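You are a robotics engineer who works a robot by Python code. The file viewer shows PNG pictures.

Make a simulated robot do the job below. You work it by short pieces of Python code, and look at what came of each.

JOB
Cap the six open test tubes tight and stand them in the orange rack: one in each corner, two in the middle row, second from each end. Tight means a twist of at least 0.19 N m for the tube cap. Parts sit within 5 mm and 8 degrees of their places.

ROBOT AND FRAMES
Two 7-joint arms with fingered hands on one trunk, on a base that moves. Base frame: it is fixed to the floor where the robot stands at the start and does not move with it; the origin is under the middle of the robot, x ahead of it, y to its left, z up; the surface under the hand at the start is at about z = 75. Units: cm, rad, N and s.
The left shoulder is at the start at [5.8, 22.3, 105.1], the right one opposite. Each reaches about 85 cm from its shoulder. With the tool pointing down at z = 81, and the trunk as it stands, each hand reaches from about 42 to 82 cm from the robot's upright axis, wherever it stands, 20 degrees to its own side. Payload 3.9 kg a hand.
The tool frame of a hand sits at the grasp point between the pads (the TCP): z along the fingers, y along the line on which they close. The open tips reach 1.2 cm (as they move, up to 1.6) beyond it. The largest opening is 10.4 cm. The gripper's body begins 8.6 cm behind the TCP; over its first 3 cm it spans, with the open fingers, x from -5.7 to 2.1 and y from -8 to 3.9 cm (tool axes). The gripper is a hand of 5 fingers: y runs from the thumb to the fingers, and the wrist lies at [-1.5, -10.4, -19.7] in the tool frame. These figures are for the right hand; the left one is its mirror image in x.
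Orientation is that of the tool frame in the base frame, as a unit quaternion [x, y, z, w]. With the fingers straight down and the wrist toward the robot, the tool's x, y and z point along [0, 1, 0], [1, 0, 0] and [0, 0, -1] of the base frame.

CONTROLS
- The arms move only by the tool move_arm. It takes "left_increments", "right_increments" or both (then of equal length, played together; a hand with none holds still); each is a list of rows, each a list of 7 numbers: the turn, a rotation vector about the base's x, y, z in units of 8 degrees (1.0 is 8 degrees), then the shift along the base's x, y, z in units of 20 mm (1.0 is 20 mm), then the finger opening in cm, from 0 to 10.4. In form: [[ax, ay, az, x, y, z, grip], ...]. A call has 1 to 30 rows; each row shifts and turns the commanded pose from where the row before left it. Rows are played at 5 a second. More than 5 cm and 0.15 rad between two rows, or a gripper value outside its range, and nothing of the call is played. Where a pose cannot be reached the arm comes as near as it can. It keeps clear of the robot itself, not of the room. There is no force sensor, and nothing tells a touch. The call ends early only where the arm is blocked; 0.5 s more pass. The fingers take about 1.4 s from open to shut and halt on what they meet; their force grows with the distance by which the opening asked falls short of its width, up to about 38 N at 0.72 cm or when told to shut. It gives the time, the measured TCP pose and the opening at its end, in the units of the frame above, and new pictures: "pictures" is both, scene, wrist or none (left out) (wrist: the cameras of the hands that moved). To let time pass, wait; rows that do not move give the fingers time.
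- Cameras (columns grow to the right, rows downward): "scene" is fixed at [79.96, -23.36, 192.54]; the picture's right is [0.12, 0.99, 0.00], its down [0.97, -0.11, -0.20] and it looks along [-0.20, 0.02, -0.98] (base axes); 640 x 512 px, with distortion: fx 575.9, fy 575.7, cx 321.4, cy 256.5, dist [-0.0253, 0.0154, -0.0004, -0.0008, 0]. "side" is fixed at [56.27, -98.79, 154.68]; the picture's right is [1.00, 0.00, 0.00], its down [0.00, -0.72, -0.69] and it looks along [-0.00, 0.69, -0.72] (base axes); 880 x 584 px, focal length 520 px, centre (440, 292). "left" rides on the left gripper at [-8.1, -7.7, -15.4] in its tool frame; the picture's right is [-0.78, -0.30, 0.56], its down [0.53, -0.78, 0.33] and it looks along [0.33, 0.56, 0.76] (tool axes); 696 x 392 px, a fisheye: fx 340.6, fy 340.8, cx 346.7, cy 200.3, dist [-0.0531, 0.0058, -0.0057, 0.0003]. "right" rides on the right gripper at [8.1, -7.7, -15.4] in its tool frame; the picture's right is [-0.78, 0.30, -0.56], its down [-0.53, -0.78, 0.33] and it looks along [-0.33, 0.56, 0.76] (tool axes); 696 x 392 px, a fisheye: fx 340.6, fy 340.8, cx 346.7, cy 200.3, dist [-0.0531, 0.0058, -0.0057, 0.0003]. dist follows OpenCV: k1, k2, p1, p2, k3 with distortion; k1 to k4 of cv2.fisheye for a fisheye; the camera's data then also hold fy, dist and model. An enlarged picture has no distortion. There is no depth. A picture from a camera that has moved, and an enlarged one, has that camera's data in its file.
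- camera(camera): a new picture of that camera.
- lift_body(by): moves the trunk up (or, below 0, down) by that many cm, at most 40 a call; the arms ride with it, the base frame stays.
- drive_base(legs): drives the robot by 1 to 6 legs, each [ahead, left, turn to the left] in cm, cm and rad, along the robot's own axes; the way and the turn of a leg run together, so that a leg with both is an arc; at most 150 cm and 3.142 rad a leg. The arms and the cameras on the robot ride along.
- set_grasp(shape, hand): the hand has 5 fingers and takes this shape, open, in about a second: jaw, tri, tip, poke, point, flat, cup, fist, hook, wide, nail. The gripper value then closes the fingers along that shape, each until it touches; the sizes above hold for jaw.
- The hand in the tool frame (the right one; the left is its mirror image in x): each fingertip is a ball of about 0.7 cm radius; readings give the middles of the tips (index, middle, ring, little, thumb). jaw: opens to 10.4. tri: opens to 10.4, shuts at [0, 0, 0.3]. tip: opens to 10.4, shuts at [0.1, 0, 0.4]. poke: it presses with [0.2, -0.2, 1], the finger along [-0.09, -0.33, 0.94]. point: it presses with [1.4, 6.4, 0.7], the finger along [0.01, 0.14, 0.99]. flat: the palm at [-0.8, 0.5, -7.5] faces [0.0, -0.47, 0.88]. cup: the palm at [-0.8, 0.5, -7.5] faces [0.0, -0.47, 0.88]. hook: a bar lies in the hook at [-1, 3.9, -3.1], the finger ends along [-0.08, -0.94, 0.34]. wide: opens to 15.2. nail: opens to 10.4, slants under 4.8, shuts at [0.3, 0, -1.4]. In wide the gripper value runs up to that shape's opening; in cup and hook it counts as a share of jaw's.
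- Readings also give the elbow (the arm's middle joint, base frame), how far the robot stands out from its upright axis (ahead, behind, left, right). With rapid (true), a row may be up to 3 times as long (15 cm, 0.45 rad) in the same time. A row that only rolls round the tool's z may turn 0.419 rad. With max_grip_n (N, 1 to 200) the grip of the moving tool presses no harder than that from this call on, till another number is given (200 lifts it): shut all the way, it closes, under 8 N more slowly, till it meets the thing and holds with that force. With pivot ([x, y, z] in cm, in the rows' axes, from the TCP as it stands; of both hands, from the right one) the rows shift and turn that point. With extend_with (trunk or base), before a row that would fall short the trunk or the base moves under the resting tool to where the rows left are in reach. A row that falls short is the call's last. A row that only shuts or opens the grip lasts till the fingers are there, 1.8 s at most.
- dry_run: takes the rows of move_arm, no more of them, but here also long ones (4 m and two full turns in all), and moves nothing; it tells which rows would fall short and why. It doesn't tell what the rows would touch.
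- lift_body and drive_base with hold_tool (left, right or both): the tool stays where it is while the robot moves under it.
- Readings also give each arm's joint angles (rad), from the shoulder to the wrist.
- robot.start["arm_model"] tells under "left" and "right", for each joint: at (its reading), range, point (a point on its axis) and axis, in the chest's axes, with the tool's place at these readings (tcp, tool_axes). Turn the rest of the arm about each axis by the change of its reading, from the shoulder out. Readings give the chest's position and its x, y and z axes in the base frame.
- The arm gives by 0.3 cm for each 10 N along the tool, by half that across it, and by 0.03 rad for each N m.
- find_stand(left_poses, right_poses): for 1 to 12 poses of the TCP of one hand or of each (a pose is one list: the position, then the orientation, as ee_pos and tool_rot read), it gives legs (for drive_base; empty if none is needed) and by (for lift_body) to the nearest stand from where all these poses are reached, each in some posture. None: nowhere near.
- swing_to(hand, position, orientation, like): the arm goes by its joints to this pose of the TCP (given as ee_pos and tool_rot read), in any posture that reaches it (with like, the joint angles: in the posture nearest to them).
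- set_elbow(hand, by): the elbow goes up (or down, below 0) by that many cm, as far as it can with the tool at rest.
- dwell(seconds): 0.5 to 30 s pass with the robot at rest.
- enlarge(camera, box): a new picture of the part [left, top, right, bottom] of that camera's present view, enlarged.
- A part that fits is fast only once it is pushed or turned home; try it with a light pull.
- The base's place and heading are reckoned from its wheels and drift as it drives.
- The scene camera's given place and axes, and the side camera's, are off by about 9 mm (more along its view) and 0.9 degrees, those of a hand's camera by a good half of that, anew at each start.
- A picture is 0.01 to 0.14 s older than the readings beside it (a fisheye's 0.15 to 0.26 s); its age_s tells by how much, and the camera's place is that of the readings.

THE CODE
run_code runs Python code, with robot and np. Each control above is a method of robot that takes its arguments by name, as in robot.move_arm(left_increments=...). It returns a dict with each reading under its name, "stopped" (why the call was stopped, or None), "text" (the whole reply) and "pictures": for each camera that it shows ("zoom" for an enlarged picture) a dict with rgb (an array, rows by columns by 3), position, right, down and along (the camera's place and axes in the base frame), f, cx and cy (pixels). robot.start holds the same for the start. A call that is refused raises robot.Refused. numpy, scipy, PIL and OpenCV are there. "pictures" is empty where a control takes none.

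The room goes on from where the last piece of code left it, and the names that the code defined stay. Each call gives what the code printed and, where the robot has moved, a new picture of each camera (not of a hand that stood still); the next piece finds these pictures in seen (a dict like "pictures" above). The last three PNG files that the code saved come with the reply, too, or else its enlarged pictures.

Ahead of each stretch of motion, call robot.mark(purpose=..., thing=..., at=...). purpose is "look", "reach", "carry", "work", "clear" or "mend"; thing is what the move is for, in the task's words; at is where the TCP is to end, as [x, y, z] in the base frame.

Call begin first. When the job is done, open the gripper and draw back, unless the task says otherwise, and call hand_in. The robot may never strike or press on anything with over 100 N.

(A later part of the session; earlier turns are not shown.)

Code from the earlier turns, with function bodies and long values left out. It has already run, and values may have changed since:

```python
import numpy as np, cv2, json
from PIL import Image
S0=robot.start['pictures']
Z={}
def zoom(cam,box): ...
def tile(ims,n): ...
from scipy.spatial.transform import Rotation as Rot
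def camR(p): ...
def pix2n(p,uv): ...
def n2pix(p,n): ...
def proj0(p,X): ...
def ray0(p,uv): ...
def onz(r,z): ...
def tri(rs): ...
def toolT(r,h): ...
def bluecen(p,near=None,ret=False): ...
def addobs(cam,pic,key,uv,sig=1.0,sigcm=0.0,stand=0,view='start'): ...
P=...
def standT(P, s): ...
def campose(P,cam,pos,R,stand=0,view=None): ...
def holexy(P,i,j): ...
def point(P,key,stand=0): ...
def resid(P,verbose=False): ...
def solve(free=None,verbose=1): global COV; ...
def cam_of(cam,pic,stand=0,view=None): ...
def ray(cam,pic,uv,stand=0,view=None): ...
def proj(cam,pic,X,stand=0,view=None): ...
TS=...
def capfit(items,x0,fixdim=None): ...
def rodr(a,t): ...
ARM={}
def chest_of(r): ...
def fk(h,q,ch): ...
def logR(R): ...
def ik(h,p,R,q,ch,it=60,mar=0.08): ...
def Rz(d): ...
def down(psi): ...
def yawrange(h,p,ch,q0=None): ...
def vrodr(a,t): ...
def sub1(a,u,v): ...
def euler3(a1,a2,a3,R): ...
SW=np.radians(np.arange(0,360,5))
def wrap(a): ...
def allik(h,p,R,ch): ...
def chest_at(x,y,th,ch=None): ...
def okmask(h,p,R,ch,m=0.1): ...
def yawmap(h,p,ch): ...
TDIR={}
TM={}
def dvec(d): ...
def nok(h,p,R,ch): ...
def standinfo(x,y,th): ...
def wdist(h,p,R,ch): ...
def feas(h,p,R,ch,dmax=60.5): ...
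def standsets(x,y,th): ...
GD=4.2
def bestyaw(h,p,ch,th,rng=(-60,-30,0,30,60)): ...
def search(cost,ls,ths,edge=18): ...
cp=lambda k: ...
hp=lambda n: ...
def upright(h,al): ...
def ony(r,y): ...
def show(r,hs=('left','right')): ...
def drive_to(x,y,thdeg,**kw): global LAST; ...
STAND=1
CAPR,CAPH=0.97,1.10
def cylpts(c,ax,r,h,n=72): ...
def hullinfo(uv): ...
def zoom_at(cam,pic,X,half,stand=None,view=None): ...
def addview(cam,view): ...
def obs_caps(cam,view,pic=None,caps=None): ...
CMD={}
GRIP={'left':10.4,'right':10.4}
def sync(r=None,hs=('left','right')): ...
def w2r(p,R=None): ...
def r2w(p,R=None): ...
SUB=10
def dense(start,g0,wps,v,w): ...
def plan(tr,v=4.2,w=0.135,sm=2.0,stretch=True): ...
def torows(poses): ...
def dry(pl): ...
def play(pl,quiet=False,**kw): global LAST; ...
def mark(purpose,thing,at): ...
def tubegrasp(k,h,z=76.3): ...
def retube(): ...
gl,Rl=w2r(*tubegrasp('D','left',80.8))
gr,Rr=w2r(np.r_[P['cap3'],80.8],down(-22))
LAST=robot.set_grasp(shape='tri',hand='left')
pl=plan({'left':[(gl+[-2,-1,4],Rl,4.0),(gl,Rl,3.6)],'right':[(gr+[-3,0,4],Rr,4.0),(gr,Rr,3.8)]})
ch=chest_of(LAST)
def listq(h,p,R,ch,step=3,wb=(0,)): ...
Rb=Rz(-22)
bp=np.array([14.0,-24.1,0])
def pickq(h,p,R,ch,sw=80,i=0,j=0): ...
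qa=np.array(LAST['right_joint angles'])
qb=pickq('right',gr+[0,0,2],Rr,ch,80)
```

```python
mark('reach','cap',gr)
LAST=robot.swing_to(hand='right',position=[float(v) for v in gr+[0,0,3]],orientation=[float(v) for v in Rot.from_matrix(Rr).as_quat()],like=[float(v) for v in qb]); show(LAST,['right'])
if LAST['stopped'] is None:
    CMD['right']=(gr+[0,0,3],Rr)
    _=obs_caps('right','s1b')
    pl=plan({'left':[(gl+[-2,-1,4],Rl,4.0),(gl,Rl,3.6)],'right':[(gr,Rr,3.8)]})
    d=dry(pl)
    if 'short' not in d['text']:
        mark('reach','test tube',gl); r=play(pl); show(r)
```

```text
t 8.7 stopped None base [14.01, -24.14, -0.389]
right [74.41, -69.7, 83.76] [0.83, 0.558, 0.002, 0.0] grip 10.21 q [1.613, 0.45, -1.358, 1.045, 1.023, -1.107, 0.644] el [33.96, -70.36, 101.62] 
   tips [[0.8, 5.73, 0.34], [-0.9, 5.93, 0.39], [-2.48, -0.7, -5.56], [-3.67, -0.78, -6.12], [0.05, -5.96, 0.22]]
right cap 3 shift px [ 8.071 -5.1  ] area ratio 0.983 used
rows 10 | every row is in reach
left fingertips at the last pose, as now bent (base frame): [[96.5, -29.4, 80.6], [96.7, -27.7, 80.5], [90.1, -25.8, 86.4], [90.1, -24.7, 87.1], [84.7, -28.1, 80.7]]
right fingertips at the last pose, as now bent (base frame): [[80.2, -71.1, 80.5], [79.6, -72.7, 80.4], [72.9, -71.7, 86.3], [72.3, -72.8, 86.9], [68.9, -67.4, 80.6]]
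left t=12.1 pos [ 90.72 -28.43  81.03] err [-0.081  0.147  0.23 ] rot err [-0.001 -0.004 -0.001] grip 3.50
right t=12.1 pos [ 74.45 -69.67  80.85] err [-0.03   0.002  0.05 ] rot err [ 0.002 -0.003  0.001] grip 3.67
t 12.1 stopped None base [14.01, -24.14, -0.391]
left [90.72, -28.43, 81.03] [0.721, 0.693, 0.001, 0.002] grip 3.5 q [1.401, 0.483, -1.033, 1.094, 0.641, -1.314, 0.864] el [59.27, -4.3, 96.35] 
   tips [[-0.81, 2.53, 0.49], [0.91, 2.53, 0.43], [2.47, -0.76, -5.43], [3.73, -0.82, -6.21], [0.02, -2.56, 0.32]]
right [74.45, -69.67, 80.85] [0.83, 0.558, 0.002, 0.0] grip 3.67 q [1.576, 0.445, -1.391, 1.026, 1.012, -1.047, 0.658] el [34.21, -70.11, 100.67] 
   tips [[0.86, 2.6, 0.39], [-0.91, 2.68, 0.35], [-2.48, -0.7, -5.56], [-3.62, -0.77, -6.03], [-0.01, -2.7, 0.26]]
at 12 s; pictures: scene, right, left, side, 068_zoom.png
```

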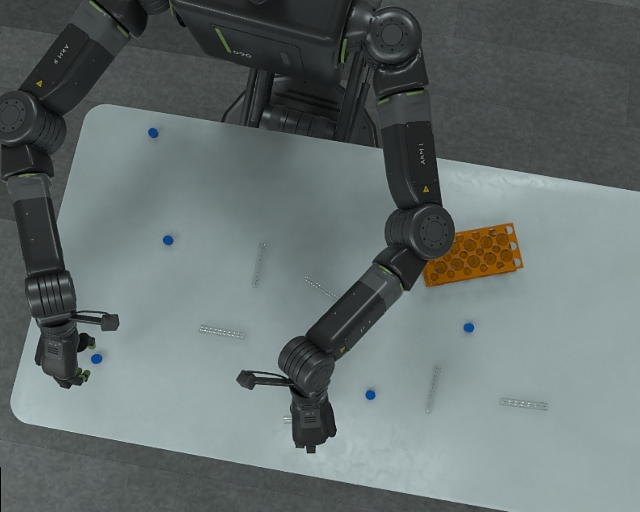

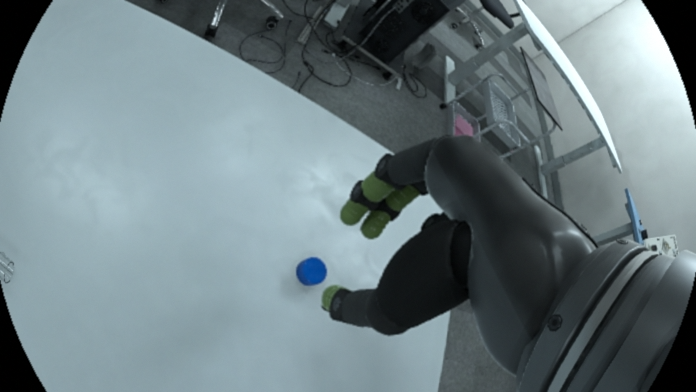

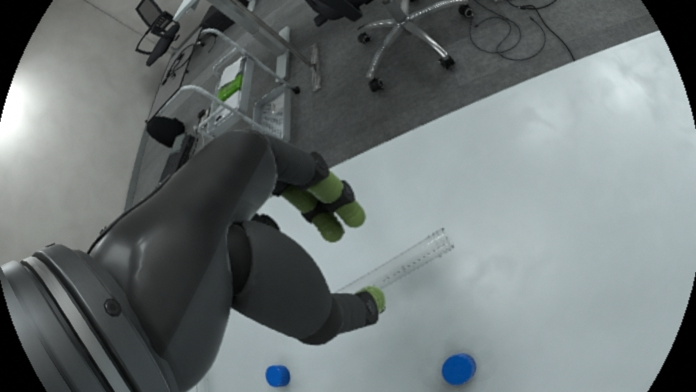

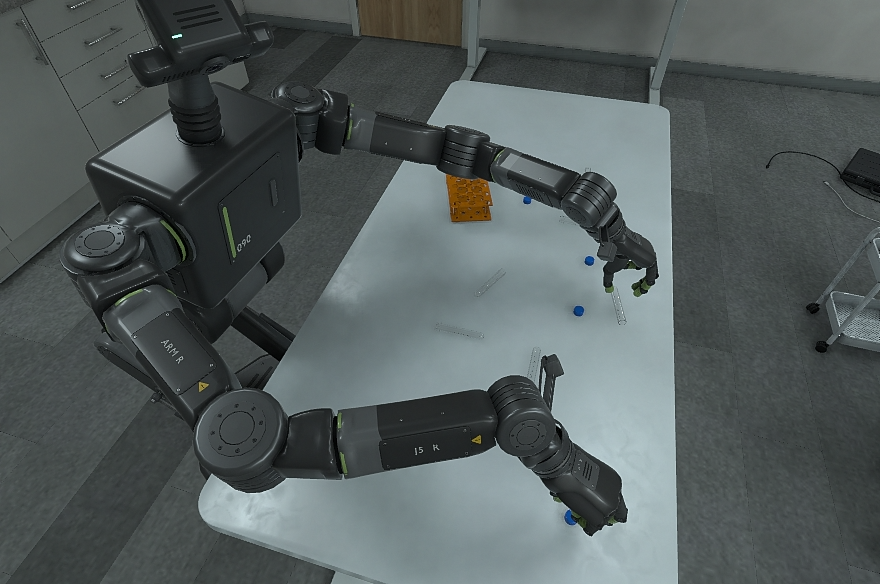

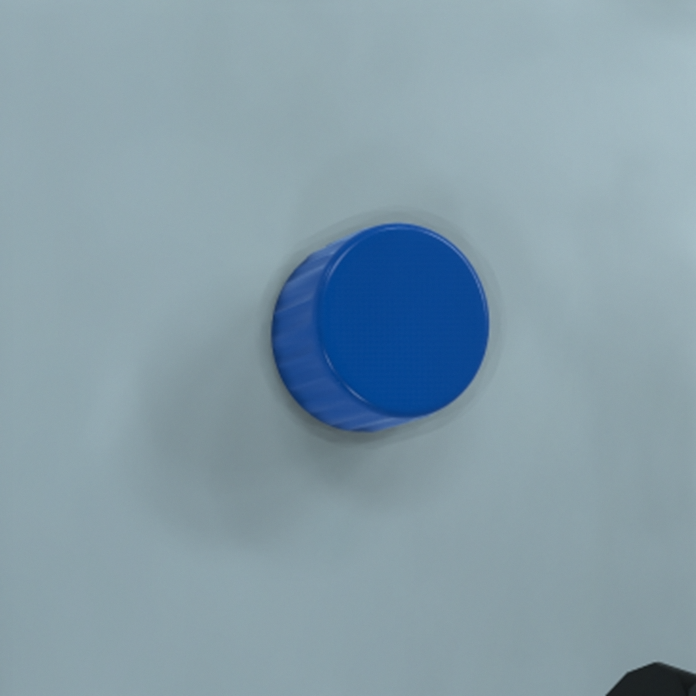

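```python
zl=obs_caps('left','s1c',seen['left']); zr=obs_caps('right','s1c',seen['right'])
solve(); retube()
def poly(im,uv,col=(255,0,0),closed=True):
    cv2.polylines(im,[np.round(np.array(uv)*8).astype(np.int32)],closed,col,1,cv2.LINE_AA,3)
def ringpts(c,ax,r,n=48): return cylpts(np.array(c,float),ax,r,0,n)[:n]
def draw_ball(im,cam,z,X,r=0.7,view=None,col=(255,0,0)):
    p,_=cam_of(cam,z,STAND,view); poly(im,proj(cam,z,ringpts(X,X-p,r),STAND,view),col)
TR,TL=0.775,9.0
def draw_tube(im,cam,z,m,ax,view=None,col=(255,0,0)):
    """m mouth centre, ax unit vector bottom->mouth"""
    p,_=cam_of(cam,z,STAND,view); poly(im,proj(cam,z,ringpts(m,ax,TR),STAND,view),col)
    w=(m-p)-((m-p)@ax)*ax; d=np.linalg.norm(w); w/=d; s=np.cross(ax,w); sn=TR/d
    for sg in(1,-1):
        o=TR*(sg*s*np.sqrt(1-sn*sn)-w*sn); 
        for t in np.arange(1.4,TL,0.8): poly(im,proj(cam,z,np.array([m+o-ax*t,m+o-ax*(t+0.3)]),STAND,view),col,False)
    draw_ball(im,cam,z,m-ax*TL,TR,view,col)
def tipsw(h,r=None):
    r=LAST if r is None else r
    p,R=r2w(*toolT(r,h)); return p+np.array(r[h+'_fingertips'])@R.T
ims=[]
for h in('left','right'):
    tw=tipsw(h); z=zoom_at(h,seen[h],tw[[0,4]].mean(0) if h=='right' else (tw[0]+TM['D'])/2,75); Z['h1'+h]=z; im=z['rgb'].copy()
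    for i in(0,1,4): draw_ball(im,h,z,tw[i],view='s1c')
    if h=='left': draw_tube(im,h,z,TM['D'],dvec(TDIR['D']),'s1c')
    ims.append(im)
Image.fromarray(np.hstack(ims)).save('a.png')
tw=tipsw('left'); z=zoom_at('side',seen['side'],tw[[0,4]].mean(0),36); Z['h1side']=z; im=z['rgb'].copy()
for i in(0,1,4): draw_ball(im,'side',z,tw[i])
Image.fromarray(im).save('b.png')
```

```text
left cap 4 shift px [ 1.62  22.948] area ratio 1.000 used
left cap 5 shift px [-3.537 16.663] area ratio 1.002 used
right cap 3 shift px [ 8.112 -4.941] area ratio 0.989 used
cost 28.137470467608523 n 317
cam_scene [-0.016 -0.004 -0.009 -0.258  0.037 -2.074] +- [0.001 0.002 0.002 0.186 0.165 0.135]
cam_side [-0.012 -0.004 -0.    -0.455 -0.325  1.401] +- [0.001 0.001 0.001 0.174 0.108 0.147]
cam_left [-0.001 -0.004  0.008 -0.139  0.196  0.066] +- [0.002 0.002 0.001 0.075 0.074 0.077]
cam_right [ 0.    -0.007  0.003 -0.183  0.317 -0.917] +- [0.002 0.002 0.002 0.076 0.075 0.092]
rack [61.902  8.723  1.641] +- [0.057 0.063 0.002]
rdim [ 3.417  3.418 79.942 75.706] +- [0.007 0.011 0.087 0.095]
zcap [75.753] +- [0.092]
cap1 [ 27.184 -55.352] +- [0.1   0.102]
cap2 [ 51.593 -53.474] +- [0.089 0.086]
cap3 [ 74.763 -69.485] +- [0.117 0.106]
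cap4 [ 82.872 -29.403] +- [0.079 0.072]
cap5 [ 87.785 -14.872] +- [0.077 0.07 ]
cap6 [76.61   6.894] +- [0.067 0.067]
stand1 [0.111 0.136 0.004] +- [0.092 0.093 0.001]
at 12 s; pictures: a.png, b.png
```

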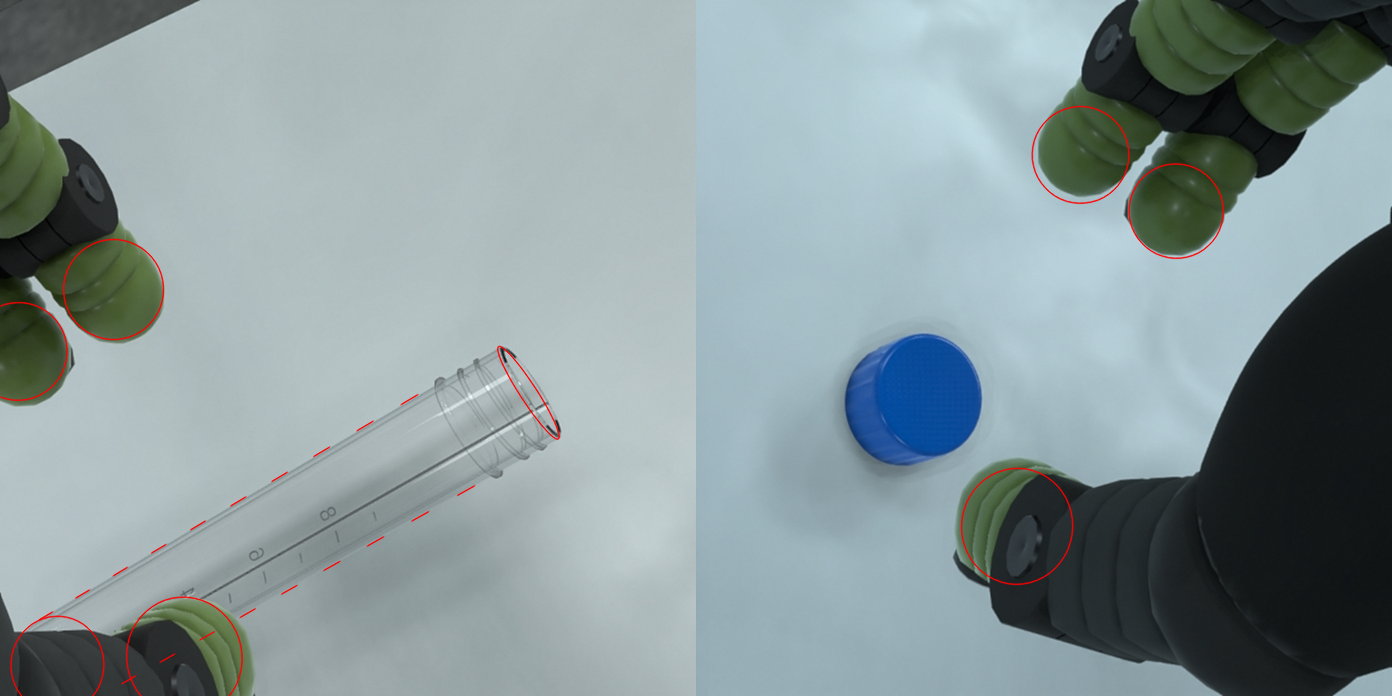

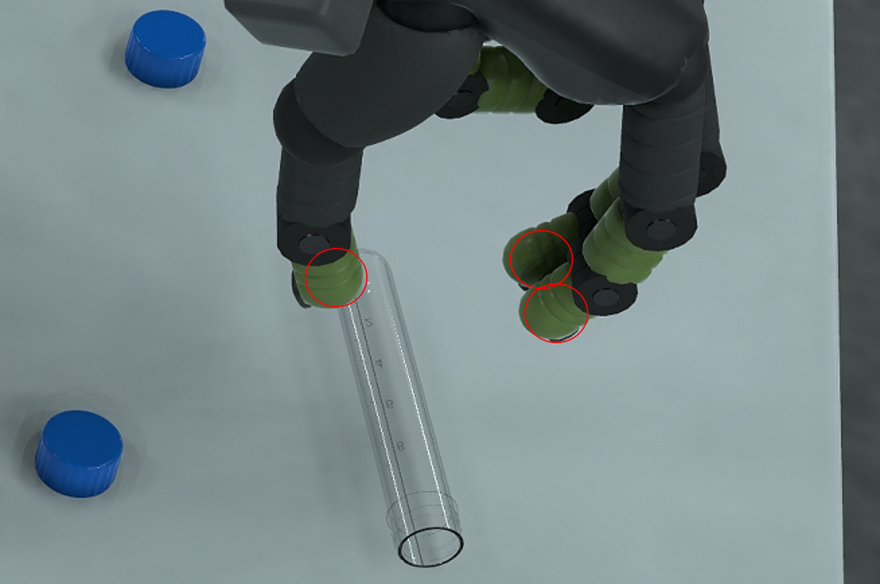

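```python
def corr(h,gain=1.0):
    p,R=toolT(LAST,h); return gain*(p-CMD[h][0])
def capgrasp(k,psi,z):
    R=down(psi); return np.r_[P['cap%d'%k],z]-R@[0,0.15,0],R
gl,Rl=w2r(*tubegrasp('D','left',76.38)); gr,Rr=w2r(*capgrasp(3,-22,76.38))
pl=plan({'left':[(gl-corr('left'),Rl,3.2)],'right':[(gr-corr('right'),Rr,3.4)]},v=1.6)
mark('reach','test tube and cap',gl); r=play(pl); show(r); print(gl,gr)
ims=[]
for h in('left','right'):
    pic=robot.camera(camera=h)['pictures'][h]
    tw=tipsw(h); z=zoom_at(h,pic,tw[[0,4]].mean(0),70); im=z['rgb'].copy()
    for i in(0,1,4): draw_ball(im,h,z,tw[i])
    if h=='left': draw_tube(im,h,z,TM['D'],dvec(TDIR['D']))
    ims.append(im)
Image.fromarray(np.hstack(ims)).save('a.png')
tw=tipsw('left'); z=zoom_at('side',S0['side'],tw[[0,4]].mean(0),36); Image.fromarray(z['rgb']).save('b.png')
```

```text
left t=13.6 pos [ 90.67 -28.66  76.34] err [-0.109  0.079  0.19 ] rot err [-0.001 -0.004 -0.002] grip 3.33
right t=13.6 pos [ 74.3  -69.62  76.41] err [-0.036 -0.004  0.08 ] rot err [ 0.003 -0.001  0.   ] grip 3.38
t 13.6 stopped None base [14.01, -24.14, -0.391]
left [90.67, -28.66, 76.34] [0.721, 0.693, 0.001, 0.002] grip 3.33 q [1.333, 0.463, -1.042, 1.049, 0.599, -1.229, 0.885] el [58.94, -4.89, 94.58] 
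   tips [[-0.83, 2.21, 0.33], [0.89, 2.3, 0.43], [2.47, -0.76, -5.43], [3.73, -0.82, -6.21], [-0.01, -2.5, 0.25]]
right [74.3, -69.62, 76.41] [0.83, 0.558, 0.001, -0.001] grip 3.38 q [1.501, 0.435, -1.396, 1.002, 0.965, -0.977, 0.677] el [33.76, -69.87, 98.39] 
   tips [[0.95, 2.37, 0.38], [-0.94, 2.41, 0.46], [-2.48, -0.7, -5.56], [-3.62, -0.77, -6.03], [-0.02, -2.45, 0.35]]
[ 90.699 -28.592  76.38 ] [ 74.306 -69.614  76.38 ]
at 14 s; pictures: scene, right, left, side, a.png, b.png
```

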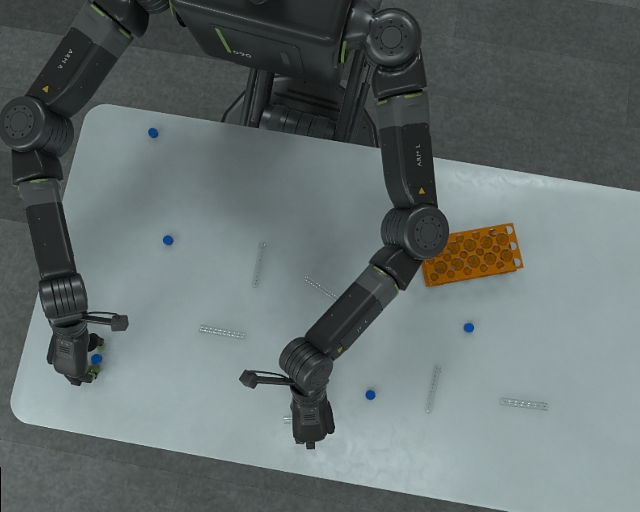

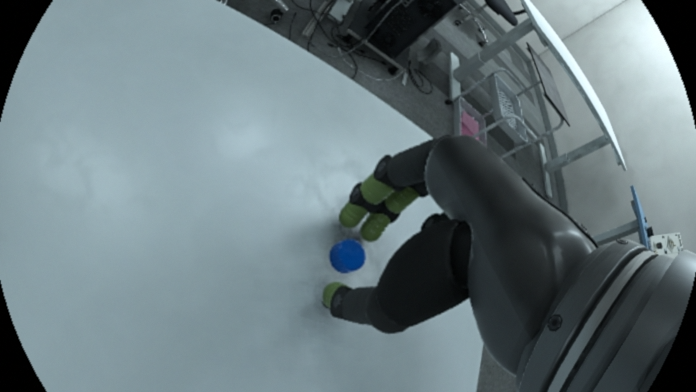

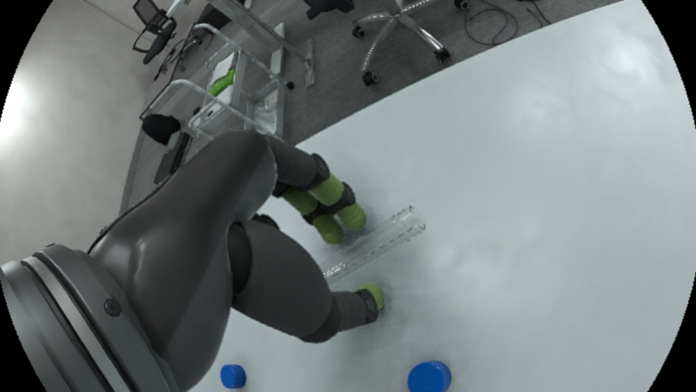

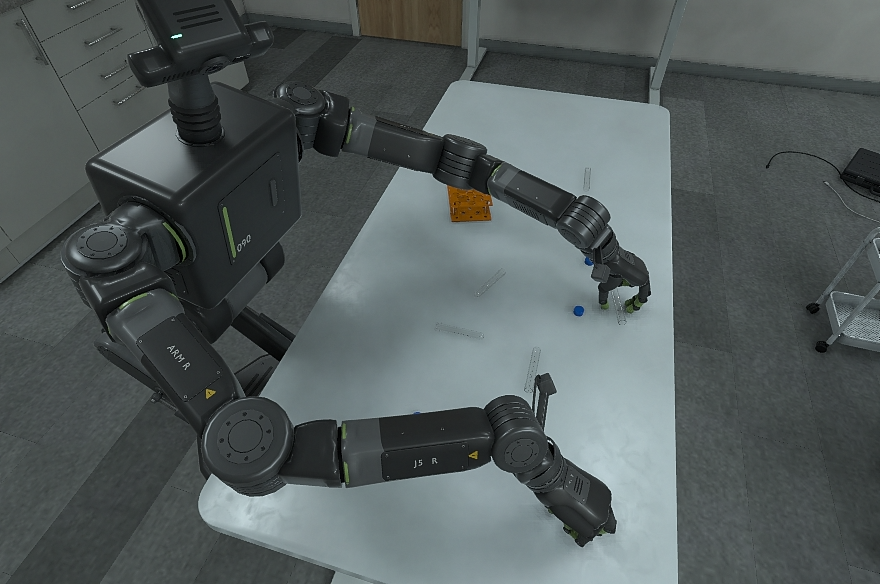

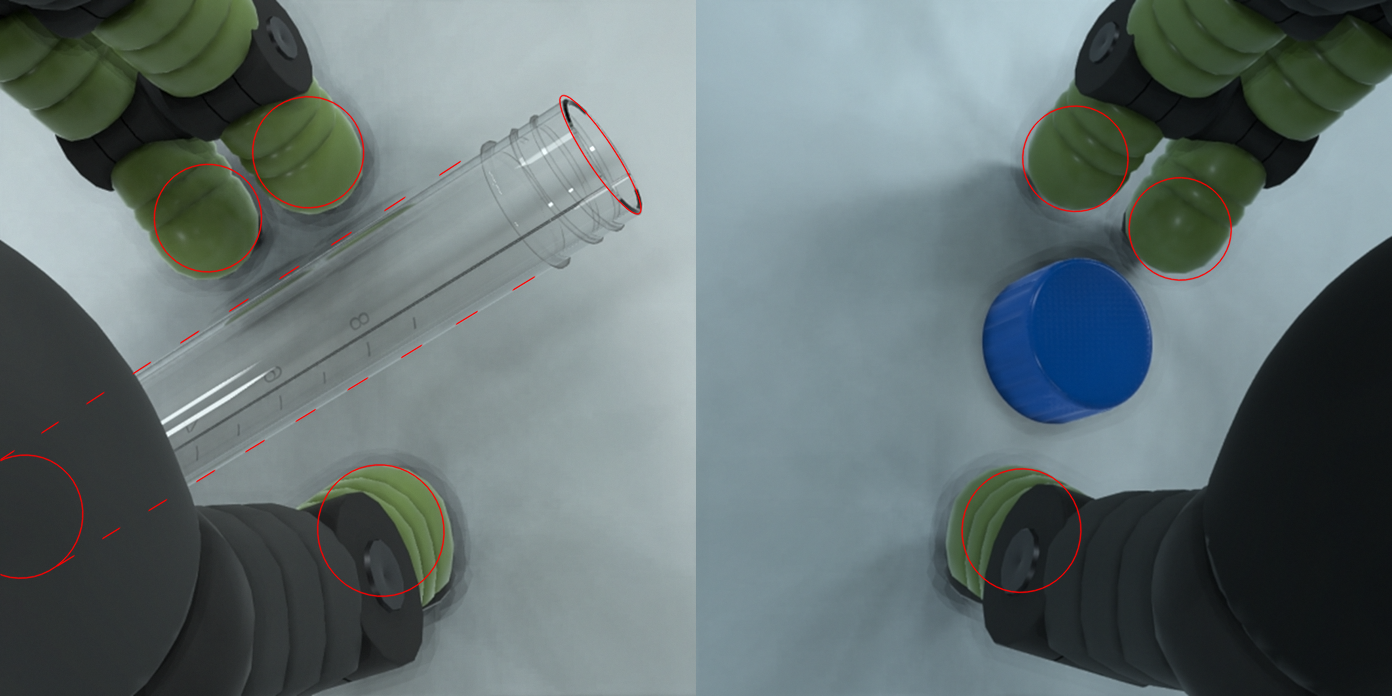

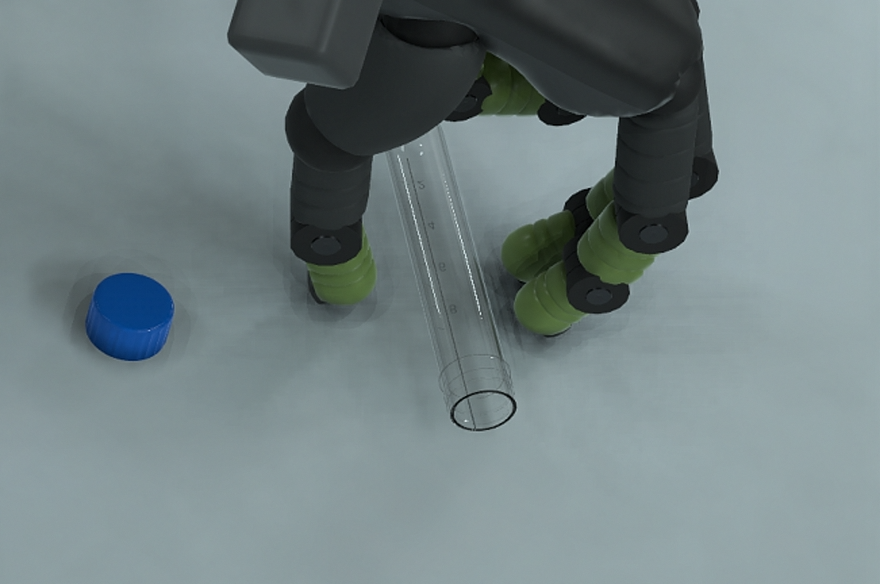

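```python
zl=obs_caps('left','s1d'); zr=obs_caps('right','s1d')
def hold(h,g,n=1): return [(CMD[h][0],CMD[h][1],GRIP[h])]+[(CMD[h][0],CMD[h][1],g)]*n
pl={}
for h,dz in(('left',0.10),('right',0.14)):
    p,R=CMD[h]; q=p-[0,0,dz]; pl[h]=[(p,R,GRIP[h]),(q,R,2.8),(q,R,0.0)]
r=play(pl,max_grip_n=20); show(r)
def handzoom(h,tool=(0,0,0.3),half=70):
    pic=robot.camera(camera=h)['pictures'][h]; p,R=r2w(*toolT(LAST,h)); return zoom_at(h,pic,p+R@np.array(tool),half)
ims=[]
for h in('left','right'):
    z=handzoom(h); im=z['rgb'].copy(); Z['g1'+h]=z
    if h=='left': draw_tube(im,h,z,TM['D'],dvec(TDIR['D']))
    else:
        c=point(P,('cap',3)); poly(im,proj(h,z,ringpts(c+[0,0,CAPH/2],[0,0,1],CAPR),STAND))
    ims.append(im)
Image.fromarray(np.hstack(ims)).save('a.png')
tw=tipsw('left'); z=zoom_at('side',S0['side'],tw[[0,4]].mean(0),36); Image.fromarray(z['rgb']).save('b.png')
```

```text
left cap 4 shift px [-1.686 -8.982] area ratio 0.947 used
left cap 5 shift px [ 6.717 -3.814] area ratio 0.975 used
right cap 3 shift px [-4.442 -1.287] area ratio 0.975 used
left t=15.5 pos [ 90.63 -28.39  76.35] err [-0.149  0.349  0.3  ] rot err [-0.001 -0.004 -0.002] grip 0.90
right t=15.5 pos [ 74.41 -69.54  76.32] err [0.074 0.076 0.13 ] rot err [ 0.002 -0.003  0.   ] grip 1.43
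t 15.5 stopped None base [14.01, -24.14, -0.391]
left [90.63, -28.39, 76.35] [0.721, 0.693, 0.001, 0.002] grip 0.9 q [1.332, 0.464, -1.042, 1.049, 0.599, -1.229, 0.883] el [58.58, -4.65, 94.47] 
   tips [[-0.92, 1.01, 0.42], [0.96, 1.09, 0.46], [2.52, -0.75, -6.06], [3.54, -0.84, -6.56], [0.06, -1.42, 0.3]]
right [74.41, -69.54, 76.32] [0.83, 0.558, 0.002, 0.0] grip 1.43 q [1.501, 0.433, -1.396, 0.998, 0.963, -0.976, 0.677] el [33.75, -69.81, 98.19] 
   tips [[0.93, 1.24, 0.41], [-0.92, 1.36, 0.41], [-2.48, -0.76, -5.75], [-3.53, -0.84, -6.43], [-0.01, -1.39, 0.19]]
at 16 s; pictures: scene, right, left, side, a.png, b.png
```

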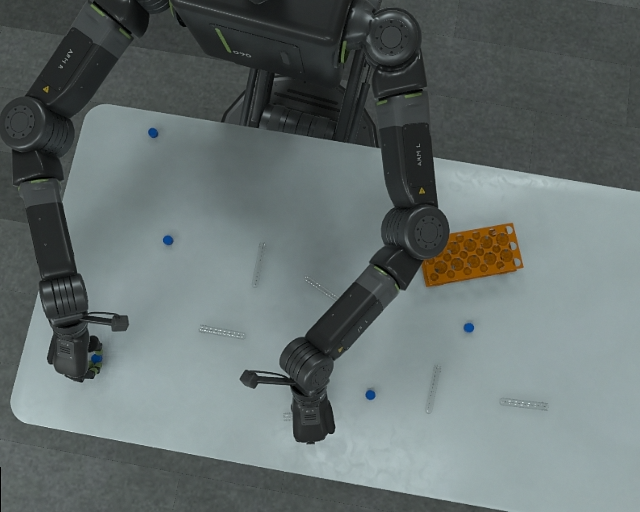

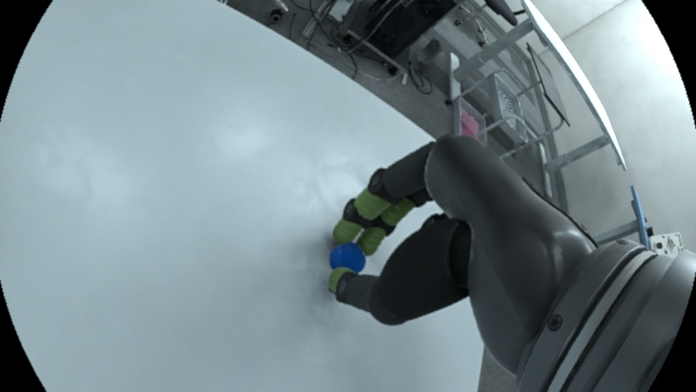

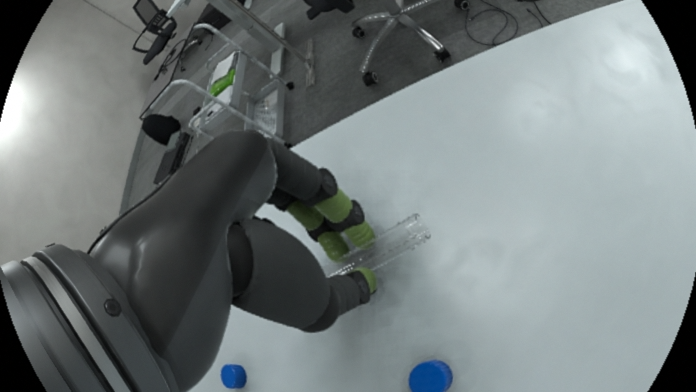

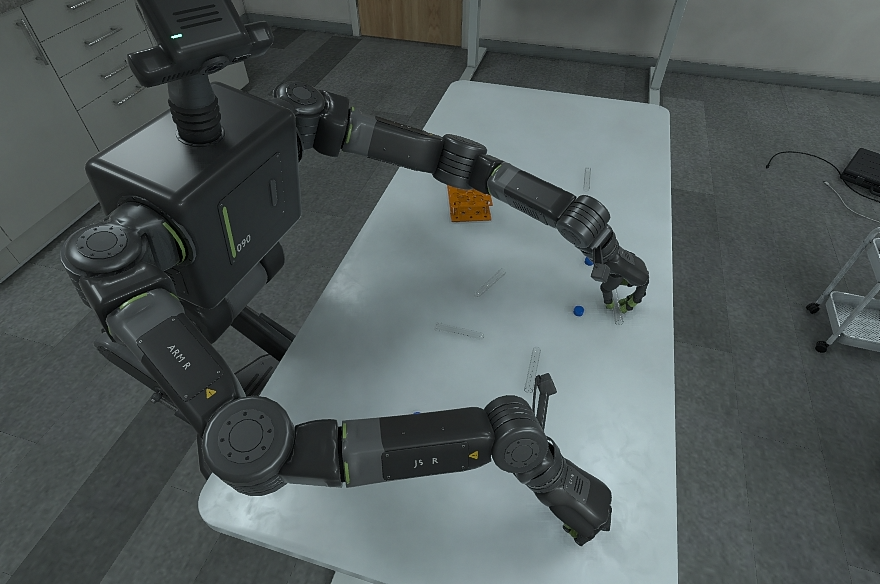

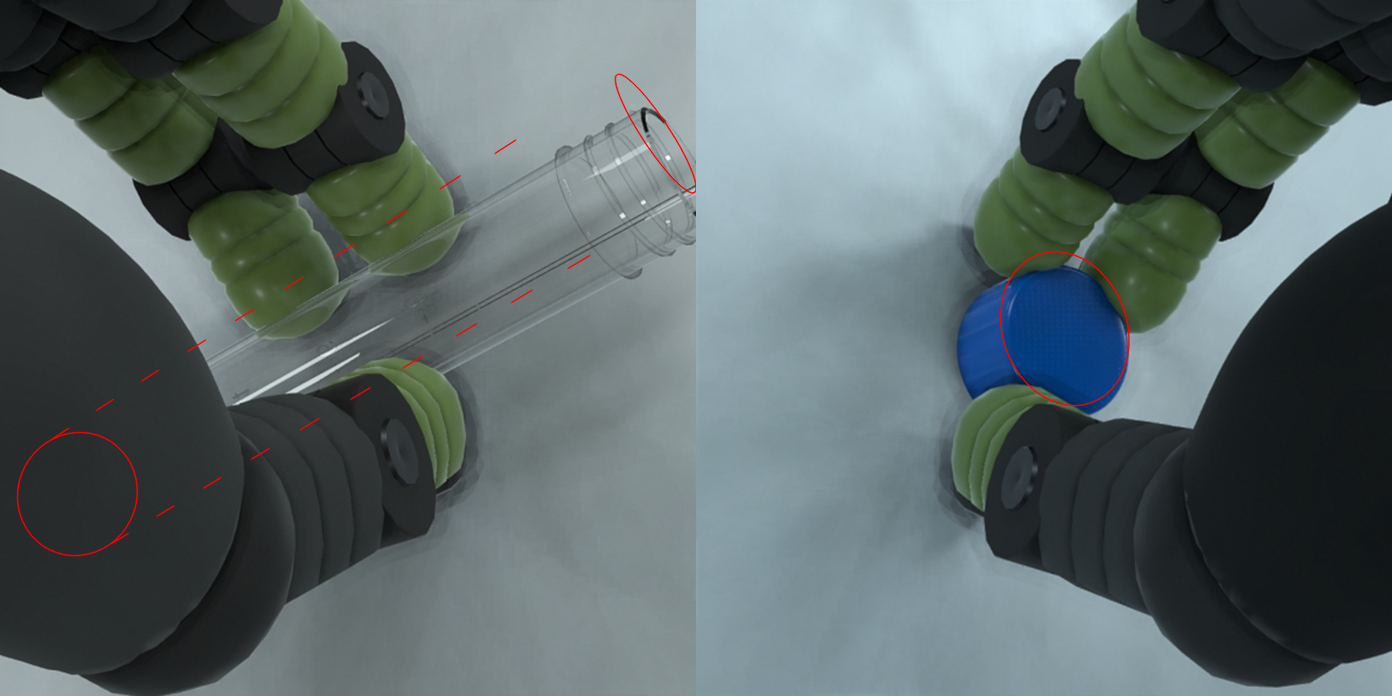

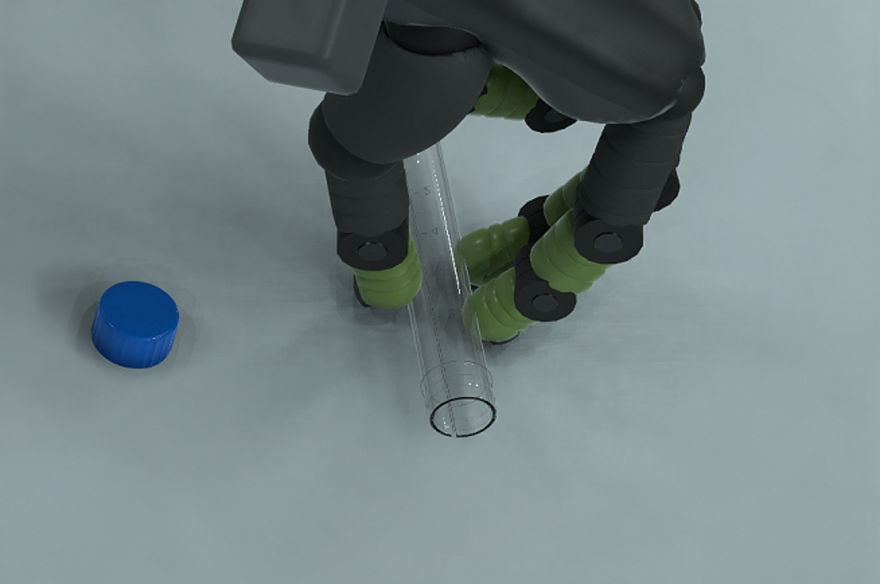

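```python
def simpath(h,poses,q=None,ch=None,every=3,pr=True):
    ch=chest_of(LAST) if ch is None else ch; q=np.array(LAST[h+'_joint angles'] if q is None else q,float); A=ARM[h]; log=[]
    for n,(p,R,_) in enumerate(poses):
        q0=q.copy()
        for k in range(30):
            pc,Rc,ps,axs=fk(h,q,ch); e=np.r_[(p-pc)/30,logR(R@Rc.T)]
            if np.linalg.norm(e)<5e-4: break
            J=np.vstack([np.cross(axs,pc-ps).T/30,axs.T]); W=np.ones(7)
            for _ in range(3):
                Jw=J*W; dq=W*(Jw.T@np.linalg.solve(Jw@Jw.T+1e-4*np.eye(6),e))
                b=((q+dq<A['lo']+.05)|(q+dq>A['hi']-.05))&(W>0)
                if not b.any(): break
                W[b]=0
            q=q+dq*min(1,0.1/max(1e-9,np.abs(dq).max()))
        log.append((q.copy(),ps[3],np.linalg.norm(e),np.abs(q-q0).max(),ps[5]))
        if pr and(n%every==0 or n==len(poses)-1): print(h,n,np.round(q,2),'el',ps[3].round(0),'err %.3f dq %.2f'%log[-1][2:4])
    return log
def basef(v):
    x,y,t=LAST['robot x, y, heading']; return np.array([x,y,0])+Rz(np.degrees(t))@np.array(v,float)
HD=lambda: np.degrees(LAST['robot x, y, heading'][2])
print(LAST['chest position'],LAST['chest axes'])
W=basef([51,-3,91]); Ru=upright('left',HD()-95)
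pL=CMD['left'][0]; pR=CMD['right'][0]
pl=plan({'left':[(pL+[0,0,3],None,None,1.5),(pL+[-4,-1,8],None,None),(W,Ru,None)],
         'right':[(pR+[0,0,3],None,None,1.5),(pR+[-3,2,13],down(HD()+20),None),(W+[0,0,8.5]+Rz(HD())@[0,-7,0],down(HD()+100),None),(W+[0,0,7.0],down(HD()+115),None)]})
for h in pl: simpath(h,pl[h])
d=dry(pl)
```

```text
[15.98, -25.28, 105.77] [[0.9097, -0.3796, -0.1686], [0.3851, 0.9229, -0.0001], [0.1556, -0.0648, 0.9857]]
left 0 [ 1.34  0.44 -1.04  1.01  0.6  -1.22  0.88] el [59. -5. 94.] err 0.000 dq 0.04
left 3 [ 1.38  0.47 -1.03  1.1   0.62 -1.32  0.89] el [59. -5. 95.] err 0.000 dq 0.07
left 6 [ 1.34  0.56 -0.93  1.42  0.73 -1.43  1.01] el [59. -2. 95.] err 0.000 dq 0.09
left 9 [ 1.18  0.63 -0.78  1.64  0.9  -1.29  1.13] el [57.  2. 92.] err 0.000 dq 0.07
left 12 [ 0.98  0.65 -0.65  1.8   1.02 -1.06  1.2 ] el [54.  3. 88.] err 0.000 dq 0.08
left 15 [ 0.78  0.59 -0.58  1.9   1.11 -0.77  1.2 ] el [51.  3. 83.] err 0.000 dq 0.10
left 18 [ 0.63  0.48 -0.59  1.91  1.27 -0.5   1.05] el [47.  1. 79.] err 0.000 dq 0.07
left 19 [ 0.62  0.47 -0.6   1.91  1.29 -0.48  1.02] el [47.  1. 79.] err 0.000 dq 0.03
right 0 [ 1.5   0.43 -1.4   0.98  0.97 -0.97  0.66] el [ 34. -70.  98.] err 0.000 dq 0.02
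right 3 [ 1.56  0.47 -1.37  1.07  1.04 -1.04  0.58] el [ 33. -71. 100.] err 0.000 dq 0.07
right 6 [ 1.66  0.59 -1.28  1.24  1.31 -1.15  0.18] el [ 31. -73. 104.] err 0.000 dq 0.13
right 9 [ 1.66  0.64 -1.2   1.35  1.54 -1.23 -0.17] el [ 29. -74. 104.] err 0.000 dq 0.11
right 12 [ 1.68  0.63 -1.14  1.4   1.75 -1.38 -0.48] el [ 29. -74. 104.] err 0.000 dq 0.10
right 15 [ 1.71  0.58 -1.09  1.42  1.92 -1.55 -0.72] el [ 31. -73. 105.] err 0.000 dq 0.07
right 18 [ 1.72  0.37 -1.1   1.28  1.98 -1.66 -0.95] el [ 36. -69. 106.] err 0.000 dq 0.08
right 19 [ 1.72  0.34 -1.11  1.25  1.98 -1.67 -0.98] el [ 37. -68. 106.] err 0.000 dq 0.03
rows 19 | every row is in reach
left fingertips at the last pose, as now bent (base frame): [[60.6, -47.0, 92.0], [60.7, -47.0, 90.2], [62.1, -40.4, 88.6], [62.2, -39.9, 87.5], [58.5, -45.8, 91.1]]
right fingertips at the last pose, as now bent (base frame): [[59.1, -45.2, 97.6], [60.9, -44.9, 97.6], [62.5, -46.9, 103.8], [63.7, -47.0, 104.4], [60.1, -47.7, 97.8]]
at 16 s; pictures: scene, side
```

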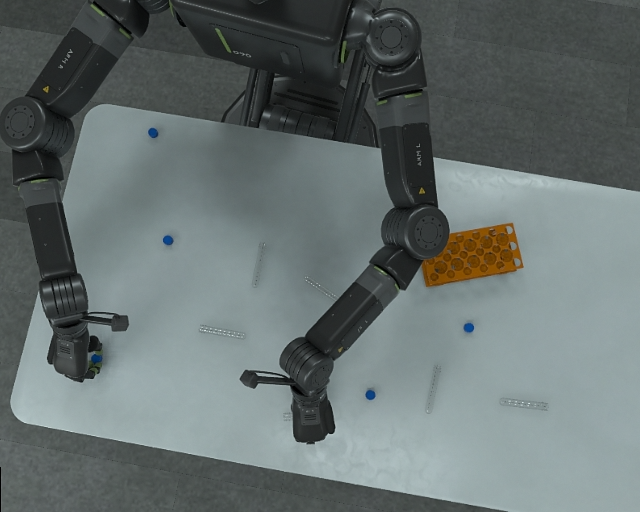

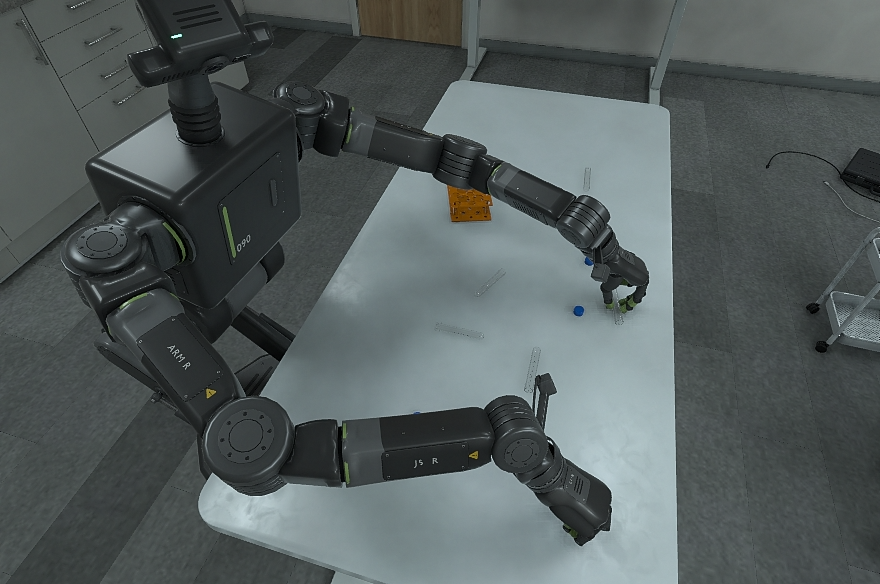

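```python
def plan_from(st,tr,**kw):
    global CMD
    old=dict(CMD); CMD.update(st)
    try: return plan(tr,**kw)
    finally: CMD.update(old)
t=plan_from({'left':(np.array([72.9,-38.48,106.91]),Rot.from_quat([0.833,0.554,0,-0.002]).as_matrix())},{'left':[([88.8,-29.5,84.8],Rl,None),([90.72,-28.43,81.03],Rl,None)]})
print(np.round(simpath('left',t['left'],[1.744,0.307,-0.831,1.459,0.862,-1.92,0.787],pr=False)[-1][0],2),'real [1.401, 0.483, -1.033, 1.094, 0.641, -1.314, 0.864]')
ch=chest_of(LAST)
for sw in(62,90):
  q0=pickq('left',pL,CMD['left'][1],ch,sw)
  for (x,y,z) in[(51,-3,91),(51,-3,96),(55,-8,91),(55,-8,96),(48,-12,94)]:
    s=''
    for al in(-80,-95,-110,-125):
        t=plan({'left':[(pL+[0,0,3],None,None,1.5),(pL+[-4,-1,8],None,None),(basef([x,y,z]),upright('left',HD()+al),None)]})
        L=simpath('left',t['left'],q0,pr=False); s+=' | %d el%s j567 %s'%(al,L[-1][1].round(0).astype(int),L[-1][0][4:].round(1))
    print(sw,(x,y,z),s)
```

```text
[ 1.37  0.45 -0.94  1.07  0.58 -1.34  0.82] real [1.401, 0.483, -1.033, 1.094, 0.641, -1.314, 0.864]
62 (51, -3, 91)  | -80 el[42 -1 76] j567 [ 0.5 -0.5  1.6] | -95 el[46  0 78] j567 [ 1.3 -0.5  1. ] | -110 el[47 -4 78] j567 [ 1.7 -0.9  0.6] | -125 el[50 -8 80] j567 [ 1.9 -1.2  0.4]
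62 (51, -3, 96)  | -80 el[44 -2 77] j567 [ 0.5 -0.7  1.7] | -95 el[47 -2 79] j567 [ 1.2 -0.7  1.2] | -110 el[49 -5 80] j567 [ 1.6 -0.9  0.8] | -125 el[51 -8 82] j567 [ 1.8 -1.2  0.5]
62 (55, -8, 91)  | -80 el[44 -7 76] j567 [ 0.5 -0.5  1.6] | -95 el[47 -6 78] j567 [ 1.2 -0.5  1. ] | -110 el[ 48 -10  80] j567 [ 1.6 -0.9  0.5] | -125 el[ 51 -13  83] j567 [ 1.8 -1.2  0.3]
62 (55, -8, 96)  | -80 el[46 -8 78] j567 [ 0.4 -0.7  1.6] | -95 el[49 -7 80] j567 [ 1.1 -0.6  1.1] | -110 el[ 50 -10  81] j567 [ 1.5 -0.9  0.7] | -125 el[ 52 -14  84] j567 [ 1.8 -1.2  0.5]
62 (48, -12, 94)  | -80 el[41 -8 75] j567 [ 0.1 -0.7  1.8] | -95 el[45 -7 77] j567 [ 0.8 -0.6  1.4] | -110 el[47 -8 78] j567 [ 1.4 -0.8  0.9] | -125 el[ 48 -12  80] j567 [ 1.7 -1.   0.6]
90 (51, -3, 91)  | -80 el[49  4 82] j567 [ 0.  -0.4  2.3] | -95 el[53  6 88] j567 [ 0.9 -0.1  1.7] | -110 el[53  2 85] j567 [ 2.1 -0.5  0.4] | -125 el[55 -2 86] j567 [ 2.3 -0.9  0.2]
90 (51, -3, 96)  | -80 el[52  4 85] j567 [ 0.1 -0.5  2.4] | -95 el[54  5 89] j567 [ 0.9 -0.2  1.8] | -110 el[55  3 88] j567 [ 2.1 -0.5  0.6] | -125 el[56 -2 88] j567 [ 2.3 -0.9  0.3]
90 (55, -8, 91)  | -80 el[50 -2 81] j567 [ 0.  -0.4  2.3] | -95 el[55 -1 87] j567 [ 1.  -0.1  1.6] | -110 el[54 -4 85] j567 [ 2.1 -0.6  0.4] | -125 el[55 -9 87] j567 [ 2.3 -0.9  0.2]
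90 (55, -8, 96)  | -80 el[53 -3 84] j567 [ 0.1 -0.5  2.3] | -95 el[56 -1 88] j567 [ 0.9 -0.2  1.7] | -110 el[56 -4 87] j567 [ 2.  -0.5  0.6] | -125 el[56 -8 89] j567 [ 2.2 -0.9  0.3]
90 (48, -12, 94)  | -80 el[51 -4 82] j567 [-0.2 -0.7  2.5] | -95 el[53 -2 83] j567 [ 0.4 -0.4  2. ] | -110 el[55 -2 87] j567 [ 1.7 -0.3  0.9] | -125 el[55 -6 86] j567 [ 2.1 -0.7  0.4]
at 16 s; pictures: none, as the robot has not moved
```

```python
for pos in([52,-5,94],):
  for al in(-80,-95,-105,-115,-125):
    Q,mar,el=allik('left',basef(pos),upright('left',HD()+al),ch)
    for sw in(50,60,70,80,95):
        s=sw//5; print(pos,al,sw,'el',el[s].round(0),Q[0,0,s].round(2),'| alt',Q[0,1,s,4:].round(2))
for z in(96,99,102): print(z,yawmap('right',basef([52,-5,z]),ch))
```

```text
[52, -5, 94] -80 50 el [50.  1. 82.] [ 0.76  0.51 -0.84  2.06  0.14 -0.52  2.21] | alt [-3.    0.52 -0.94]
[52, -5, 94] -80 60 el [53.  2. 85.] [ 0.9   0.6  -1.02  2.06 -0.05 -0.51  2.52] | alt [ 3.09  0.52 -0.62]
[52, -5, 94] -80 70 el [55.  3. 89.] [ 1.06  0.66 -1.21  2.06 -0.23 -0.54  2.83] | alt [ 2.91  0.54 -0.32]
[52, -5, 94] -80 80 el [57.  3. 93.] [ 1.24  0.7  -1.42  2.06 -0.39 -0.58  3.1 ] | alt [ 2.75  0.58 -0.04]
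[52, -5, 94] -80 95 el [59.  2. 99.] [ 1.52  0.7  -1.75  2.06 -0.55 -0.69 -2.83] | alt [2.59 0.69 0.31]
[52, -5, 94] -95 50 el [51.  1. 83.] [ 0.81  0.53 -0.78  1.91  1.12 -0.38  1.33] | alt [-2.02  0.38 -1.81]
[52, -5, 94] -95 60 el [53.  3. 86.] [ 0.93  0.62 -0.95  1.91  0.99 -0.25  1.57] | alt [-2.15  0.25 -1.58]
[52, -5, 94] -95 70 el [55.  4. 90.] [ 1.08  0.69 -1.15  1.91  0.56 -0.15  2.1 ] | alt [-2.59  0.15 -1.04]
[52, -5, 94] -95 80 el [57.  4. 93.] [ 1.26  0.73 -1.38  1.91 -0.44 -0.14 -3.08] | alt [2.7  0.14 0.06]
[52, -5, 94] -95 95 el [ 59.   3. 100.] [ 1.53  0.73 -1.72  1.91 -1.06 -0.3  -2.31] | alt [2.09 0.3  0.83]
[52, -5, 94] -105 50 el [52.  0. 84.] [ 0.87  0.52 -0.77  1.77  1.73 -0.49  0.77] | alt [-1.42  0.49 -2.37]
[52, -5, 94] -105 60 el [54.  2. 87.] [ 0.99  0.6  -0.95  1.77  1.91 -0.35  0.69] | alt [-1.24  0.35 -2.45]
[52, -5, 94] -105 70 el [56.  3. 90.] [ 1.13  0.67 -1.15  1.77  2.23 -0.23  0.46] | alt [-0.91  0.23 -2.68]
[52, -5, 94] -105 80 el [58.  3. 94.] [ 1.29  0.71 -1.37  1.77  2.96 -0.15 -0.17] | alt [-0.18  0.15  2.97]
[52, -5, 94] -105 95 el [ 59.   3. 100.] [ 1.54  0.71 -1.71  1.77 -2.17 -0.25 -1.18] | alt [0.97 0.25 1.96]
[52, -5, 94] -115 50 el [54. -2. 85.] [ 0.95  0.48 -0.78  1.6   2.05 -0.68  0.48] | alt [-1.09  0.68 -2.66]
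[52, -5, 94] -115 60 el [55. -0. 88.] [ 1.05  0.56 -0.96  1.6   2.27 -0.57  0.35] | alt [-0.87  0.57 -2.79]
[52, -5, 94] -115 70 el [57.  1. 91.] [ 1.18  0.62 -1.16  1.6   2.55 -0.49  0.16] | alt [-0.59  0.49 -2.98]
[52, -5, 94] -115 80 el [58.  1. 94.] [ 1.32  0.65 -1.37  1.6   2.91 -0.43 -0.1 ] | alt [-0.24  0.43  3.04]
[52, -5, 94] -115 95 el [ 60.   1. 100.] [ 1.55  0.66 -1.7   1.6  -2.79 -0.45 -0.56] | alt [0.36 0.45 2.58]
[52, -5, 94] -125 50 el [55. -4. 86.] [ 1.03  0.42 -0.81  1.42  2.23 -0.9   0.31] | alt [-0.91  0.91 -2.83]
[52, -5, 94] -125 60 el [57. -3. 89.] [ 1.13  0.49 -0.98  1.42  2.43 -0.82  0.21] | alt [-0.72  0.82 -2.93]
[52, -5, 94] -125 70 el [58. -2. 92.] [ 1.24  0.54 -1.17  1.42  2.65 -0.75  0.07] | alt [-0.49  0.75 -3.07]
[52, -5, 94] -125 80 el [59. -2. 95.] [ 1.36  0.57 -1.38  1.42  2.9  -0.71 -0.09] | alt [-0.24  0.71  3.05]
[52, -5, 94] -125 95 el [ 60.  -2. 100.] [ 1.56  0.58 -1.69  1.42 -2.98 -0.7  -0.37] | alt [0.16 0.7  2.78]
96 ['|...123|334567|788876|6532..|...123', '|...123|334567|782387|7653..|...123']
99 ['|....22|234566|778776|5431..|....22', '|....22|234566|772387|7652..|....22']
102 ['|....12|234566|778776|542...|....12', '|....12|234566|771387|764...|....12']
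at 16 s; pictures: none, as the robot has not moved
```

```python
W=basef([52,-5,93]); Ru=upright('left',HD()-118)
full=plan({'left':[(pL+[0,0,3],None,None,1.5),(pL+[-3,-1,10],None,None),(W,Ru,None)],
         'right':[(pR+[0,0,3],None,None,1.5),(pR+[-3,2,13],down(HD()+20),None),(W+[0,0,9]+Rz(HD())@[0,-7,0],down(HD()+95),None),(W+[0,0,7.5],down(HD()+105),None)]})
L=simpath('left',full['left'],every=2)
n=max(i for i,l in enumerate(L) if l[1][2]>88.5); print('cut',n,len(L))
mark('carry','test tube and cap',W)
r=play({h:ps[:n+1] for h,ps in full.items()}); show(r)
```

```text
left 0 [ 1.34  0.44 -1.04  1.01  0.6  -1.22  0.88] el [59. -5. 94.] err 0.000 dq 0.04
left 2 [ 1.36  0.45 -1.04  1.04  0.61 -1.26  0.87] el [59. -5. 95.] err 0.000 dq 0.03
left 4 [ 1.42  0.48 -1.01  1.18  0.65 -1.42  0.9 ] el [60. -4. 97.] err 0.000 dq 0.09
left 6 [ 1.4   0.53 -0.92  1.33  0.79 -1.45  0.92] el [60. -3. 97.] err 0.000 dq 0.08
left 8 [ 1.32  0.56 -0.81  1.43  0.96 -1.4   0.92] el [59. -1. 95.] err 0.000 dq 0.09
left 10 [ 1.22  0.57 -0.7   1.5   1.14 -1.31  0.91] el [58. -1. 92.] err 0.000 dq 0.08
left 12 [ 1.11  0.55 -0.61  1.55  1.3  -1.22  0.87] el [57. -1. 90.] err 0.000 dq 0.08
left 14 [ 1.    0.49 -0.54  1.58  1.46 -1.12  0.8 ] el [55. -2. 87.] err 0.000 dq 0.08
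left 16 [ 0.89  0.39 -0.49  1.57  1.61 -1.05  0.68] el [53. -4. 83.] err 0.000 dq 0.08
left 18 [ 0.81  0.27 -0.45  1.54  1.75 -1.01  0.54] el [50. -7. 81.] err 0.000 dq 0.06
left 19 [ 0.8   0.25 -0.44  1.54  1.77 -1.01  0.52] el [50. -7. 80.] err 0.000 dq 0.02
cut 12 20
left t=19.3 pos [ 72.47 -39.92  89.99] err [-0.023  0.255  0.091] rot err [-0.001  0.001 -0.002] grip 0.90
right t=19.3 pos [ 62.84 -59.9   97.04] err [ 0.059 -0.059 -0.077] rot err [-0.001  0.003  0.002] grip 0.03
t 19.3 stopped None base [14.01, -24.14, -0.391]
left [72.47, -39.92, 89.99] [0.76, 0.488, -0.404, 0.145] grip 0.9 q [1.117, 0.569, -0.627, 1.567, 1.319, -1.206, 0.88] el [56.34, 0.37, 90.1] 
   tips [[-0.77, 1.1, 0.41], [0.86, 1.1, 0.3], [2.46, -0.46, -6.48], [3.65, -0.53, -7.0], [-0.09, -1.29, 0.21]]
right [62.84, -59.9, 97.04] [0.39, 0.921, -0.001, -0.001] grip 0.03 q [1.707, 0.642, -1.124, 1.375, 1.73, -1.398, -0.426] el [28.65, -74.88, 105.04] 
   tips [[0.96, 0.53, 0.4], [-1.0, -0.05, 0.27], [-2.47, -0.49, -6.58], [-3.67, -0.58, -7.08], [-0.03, 0.09, 0.07]]
at 19 s; pictures: scene, right, left, side
```

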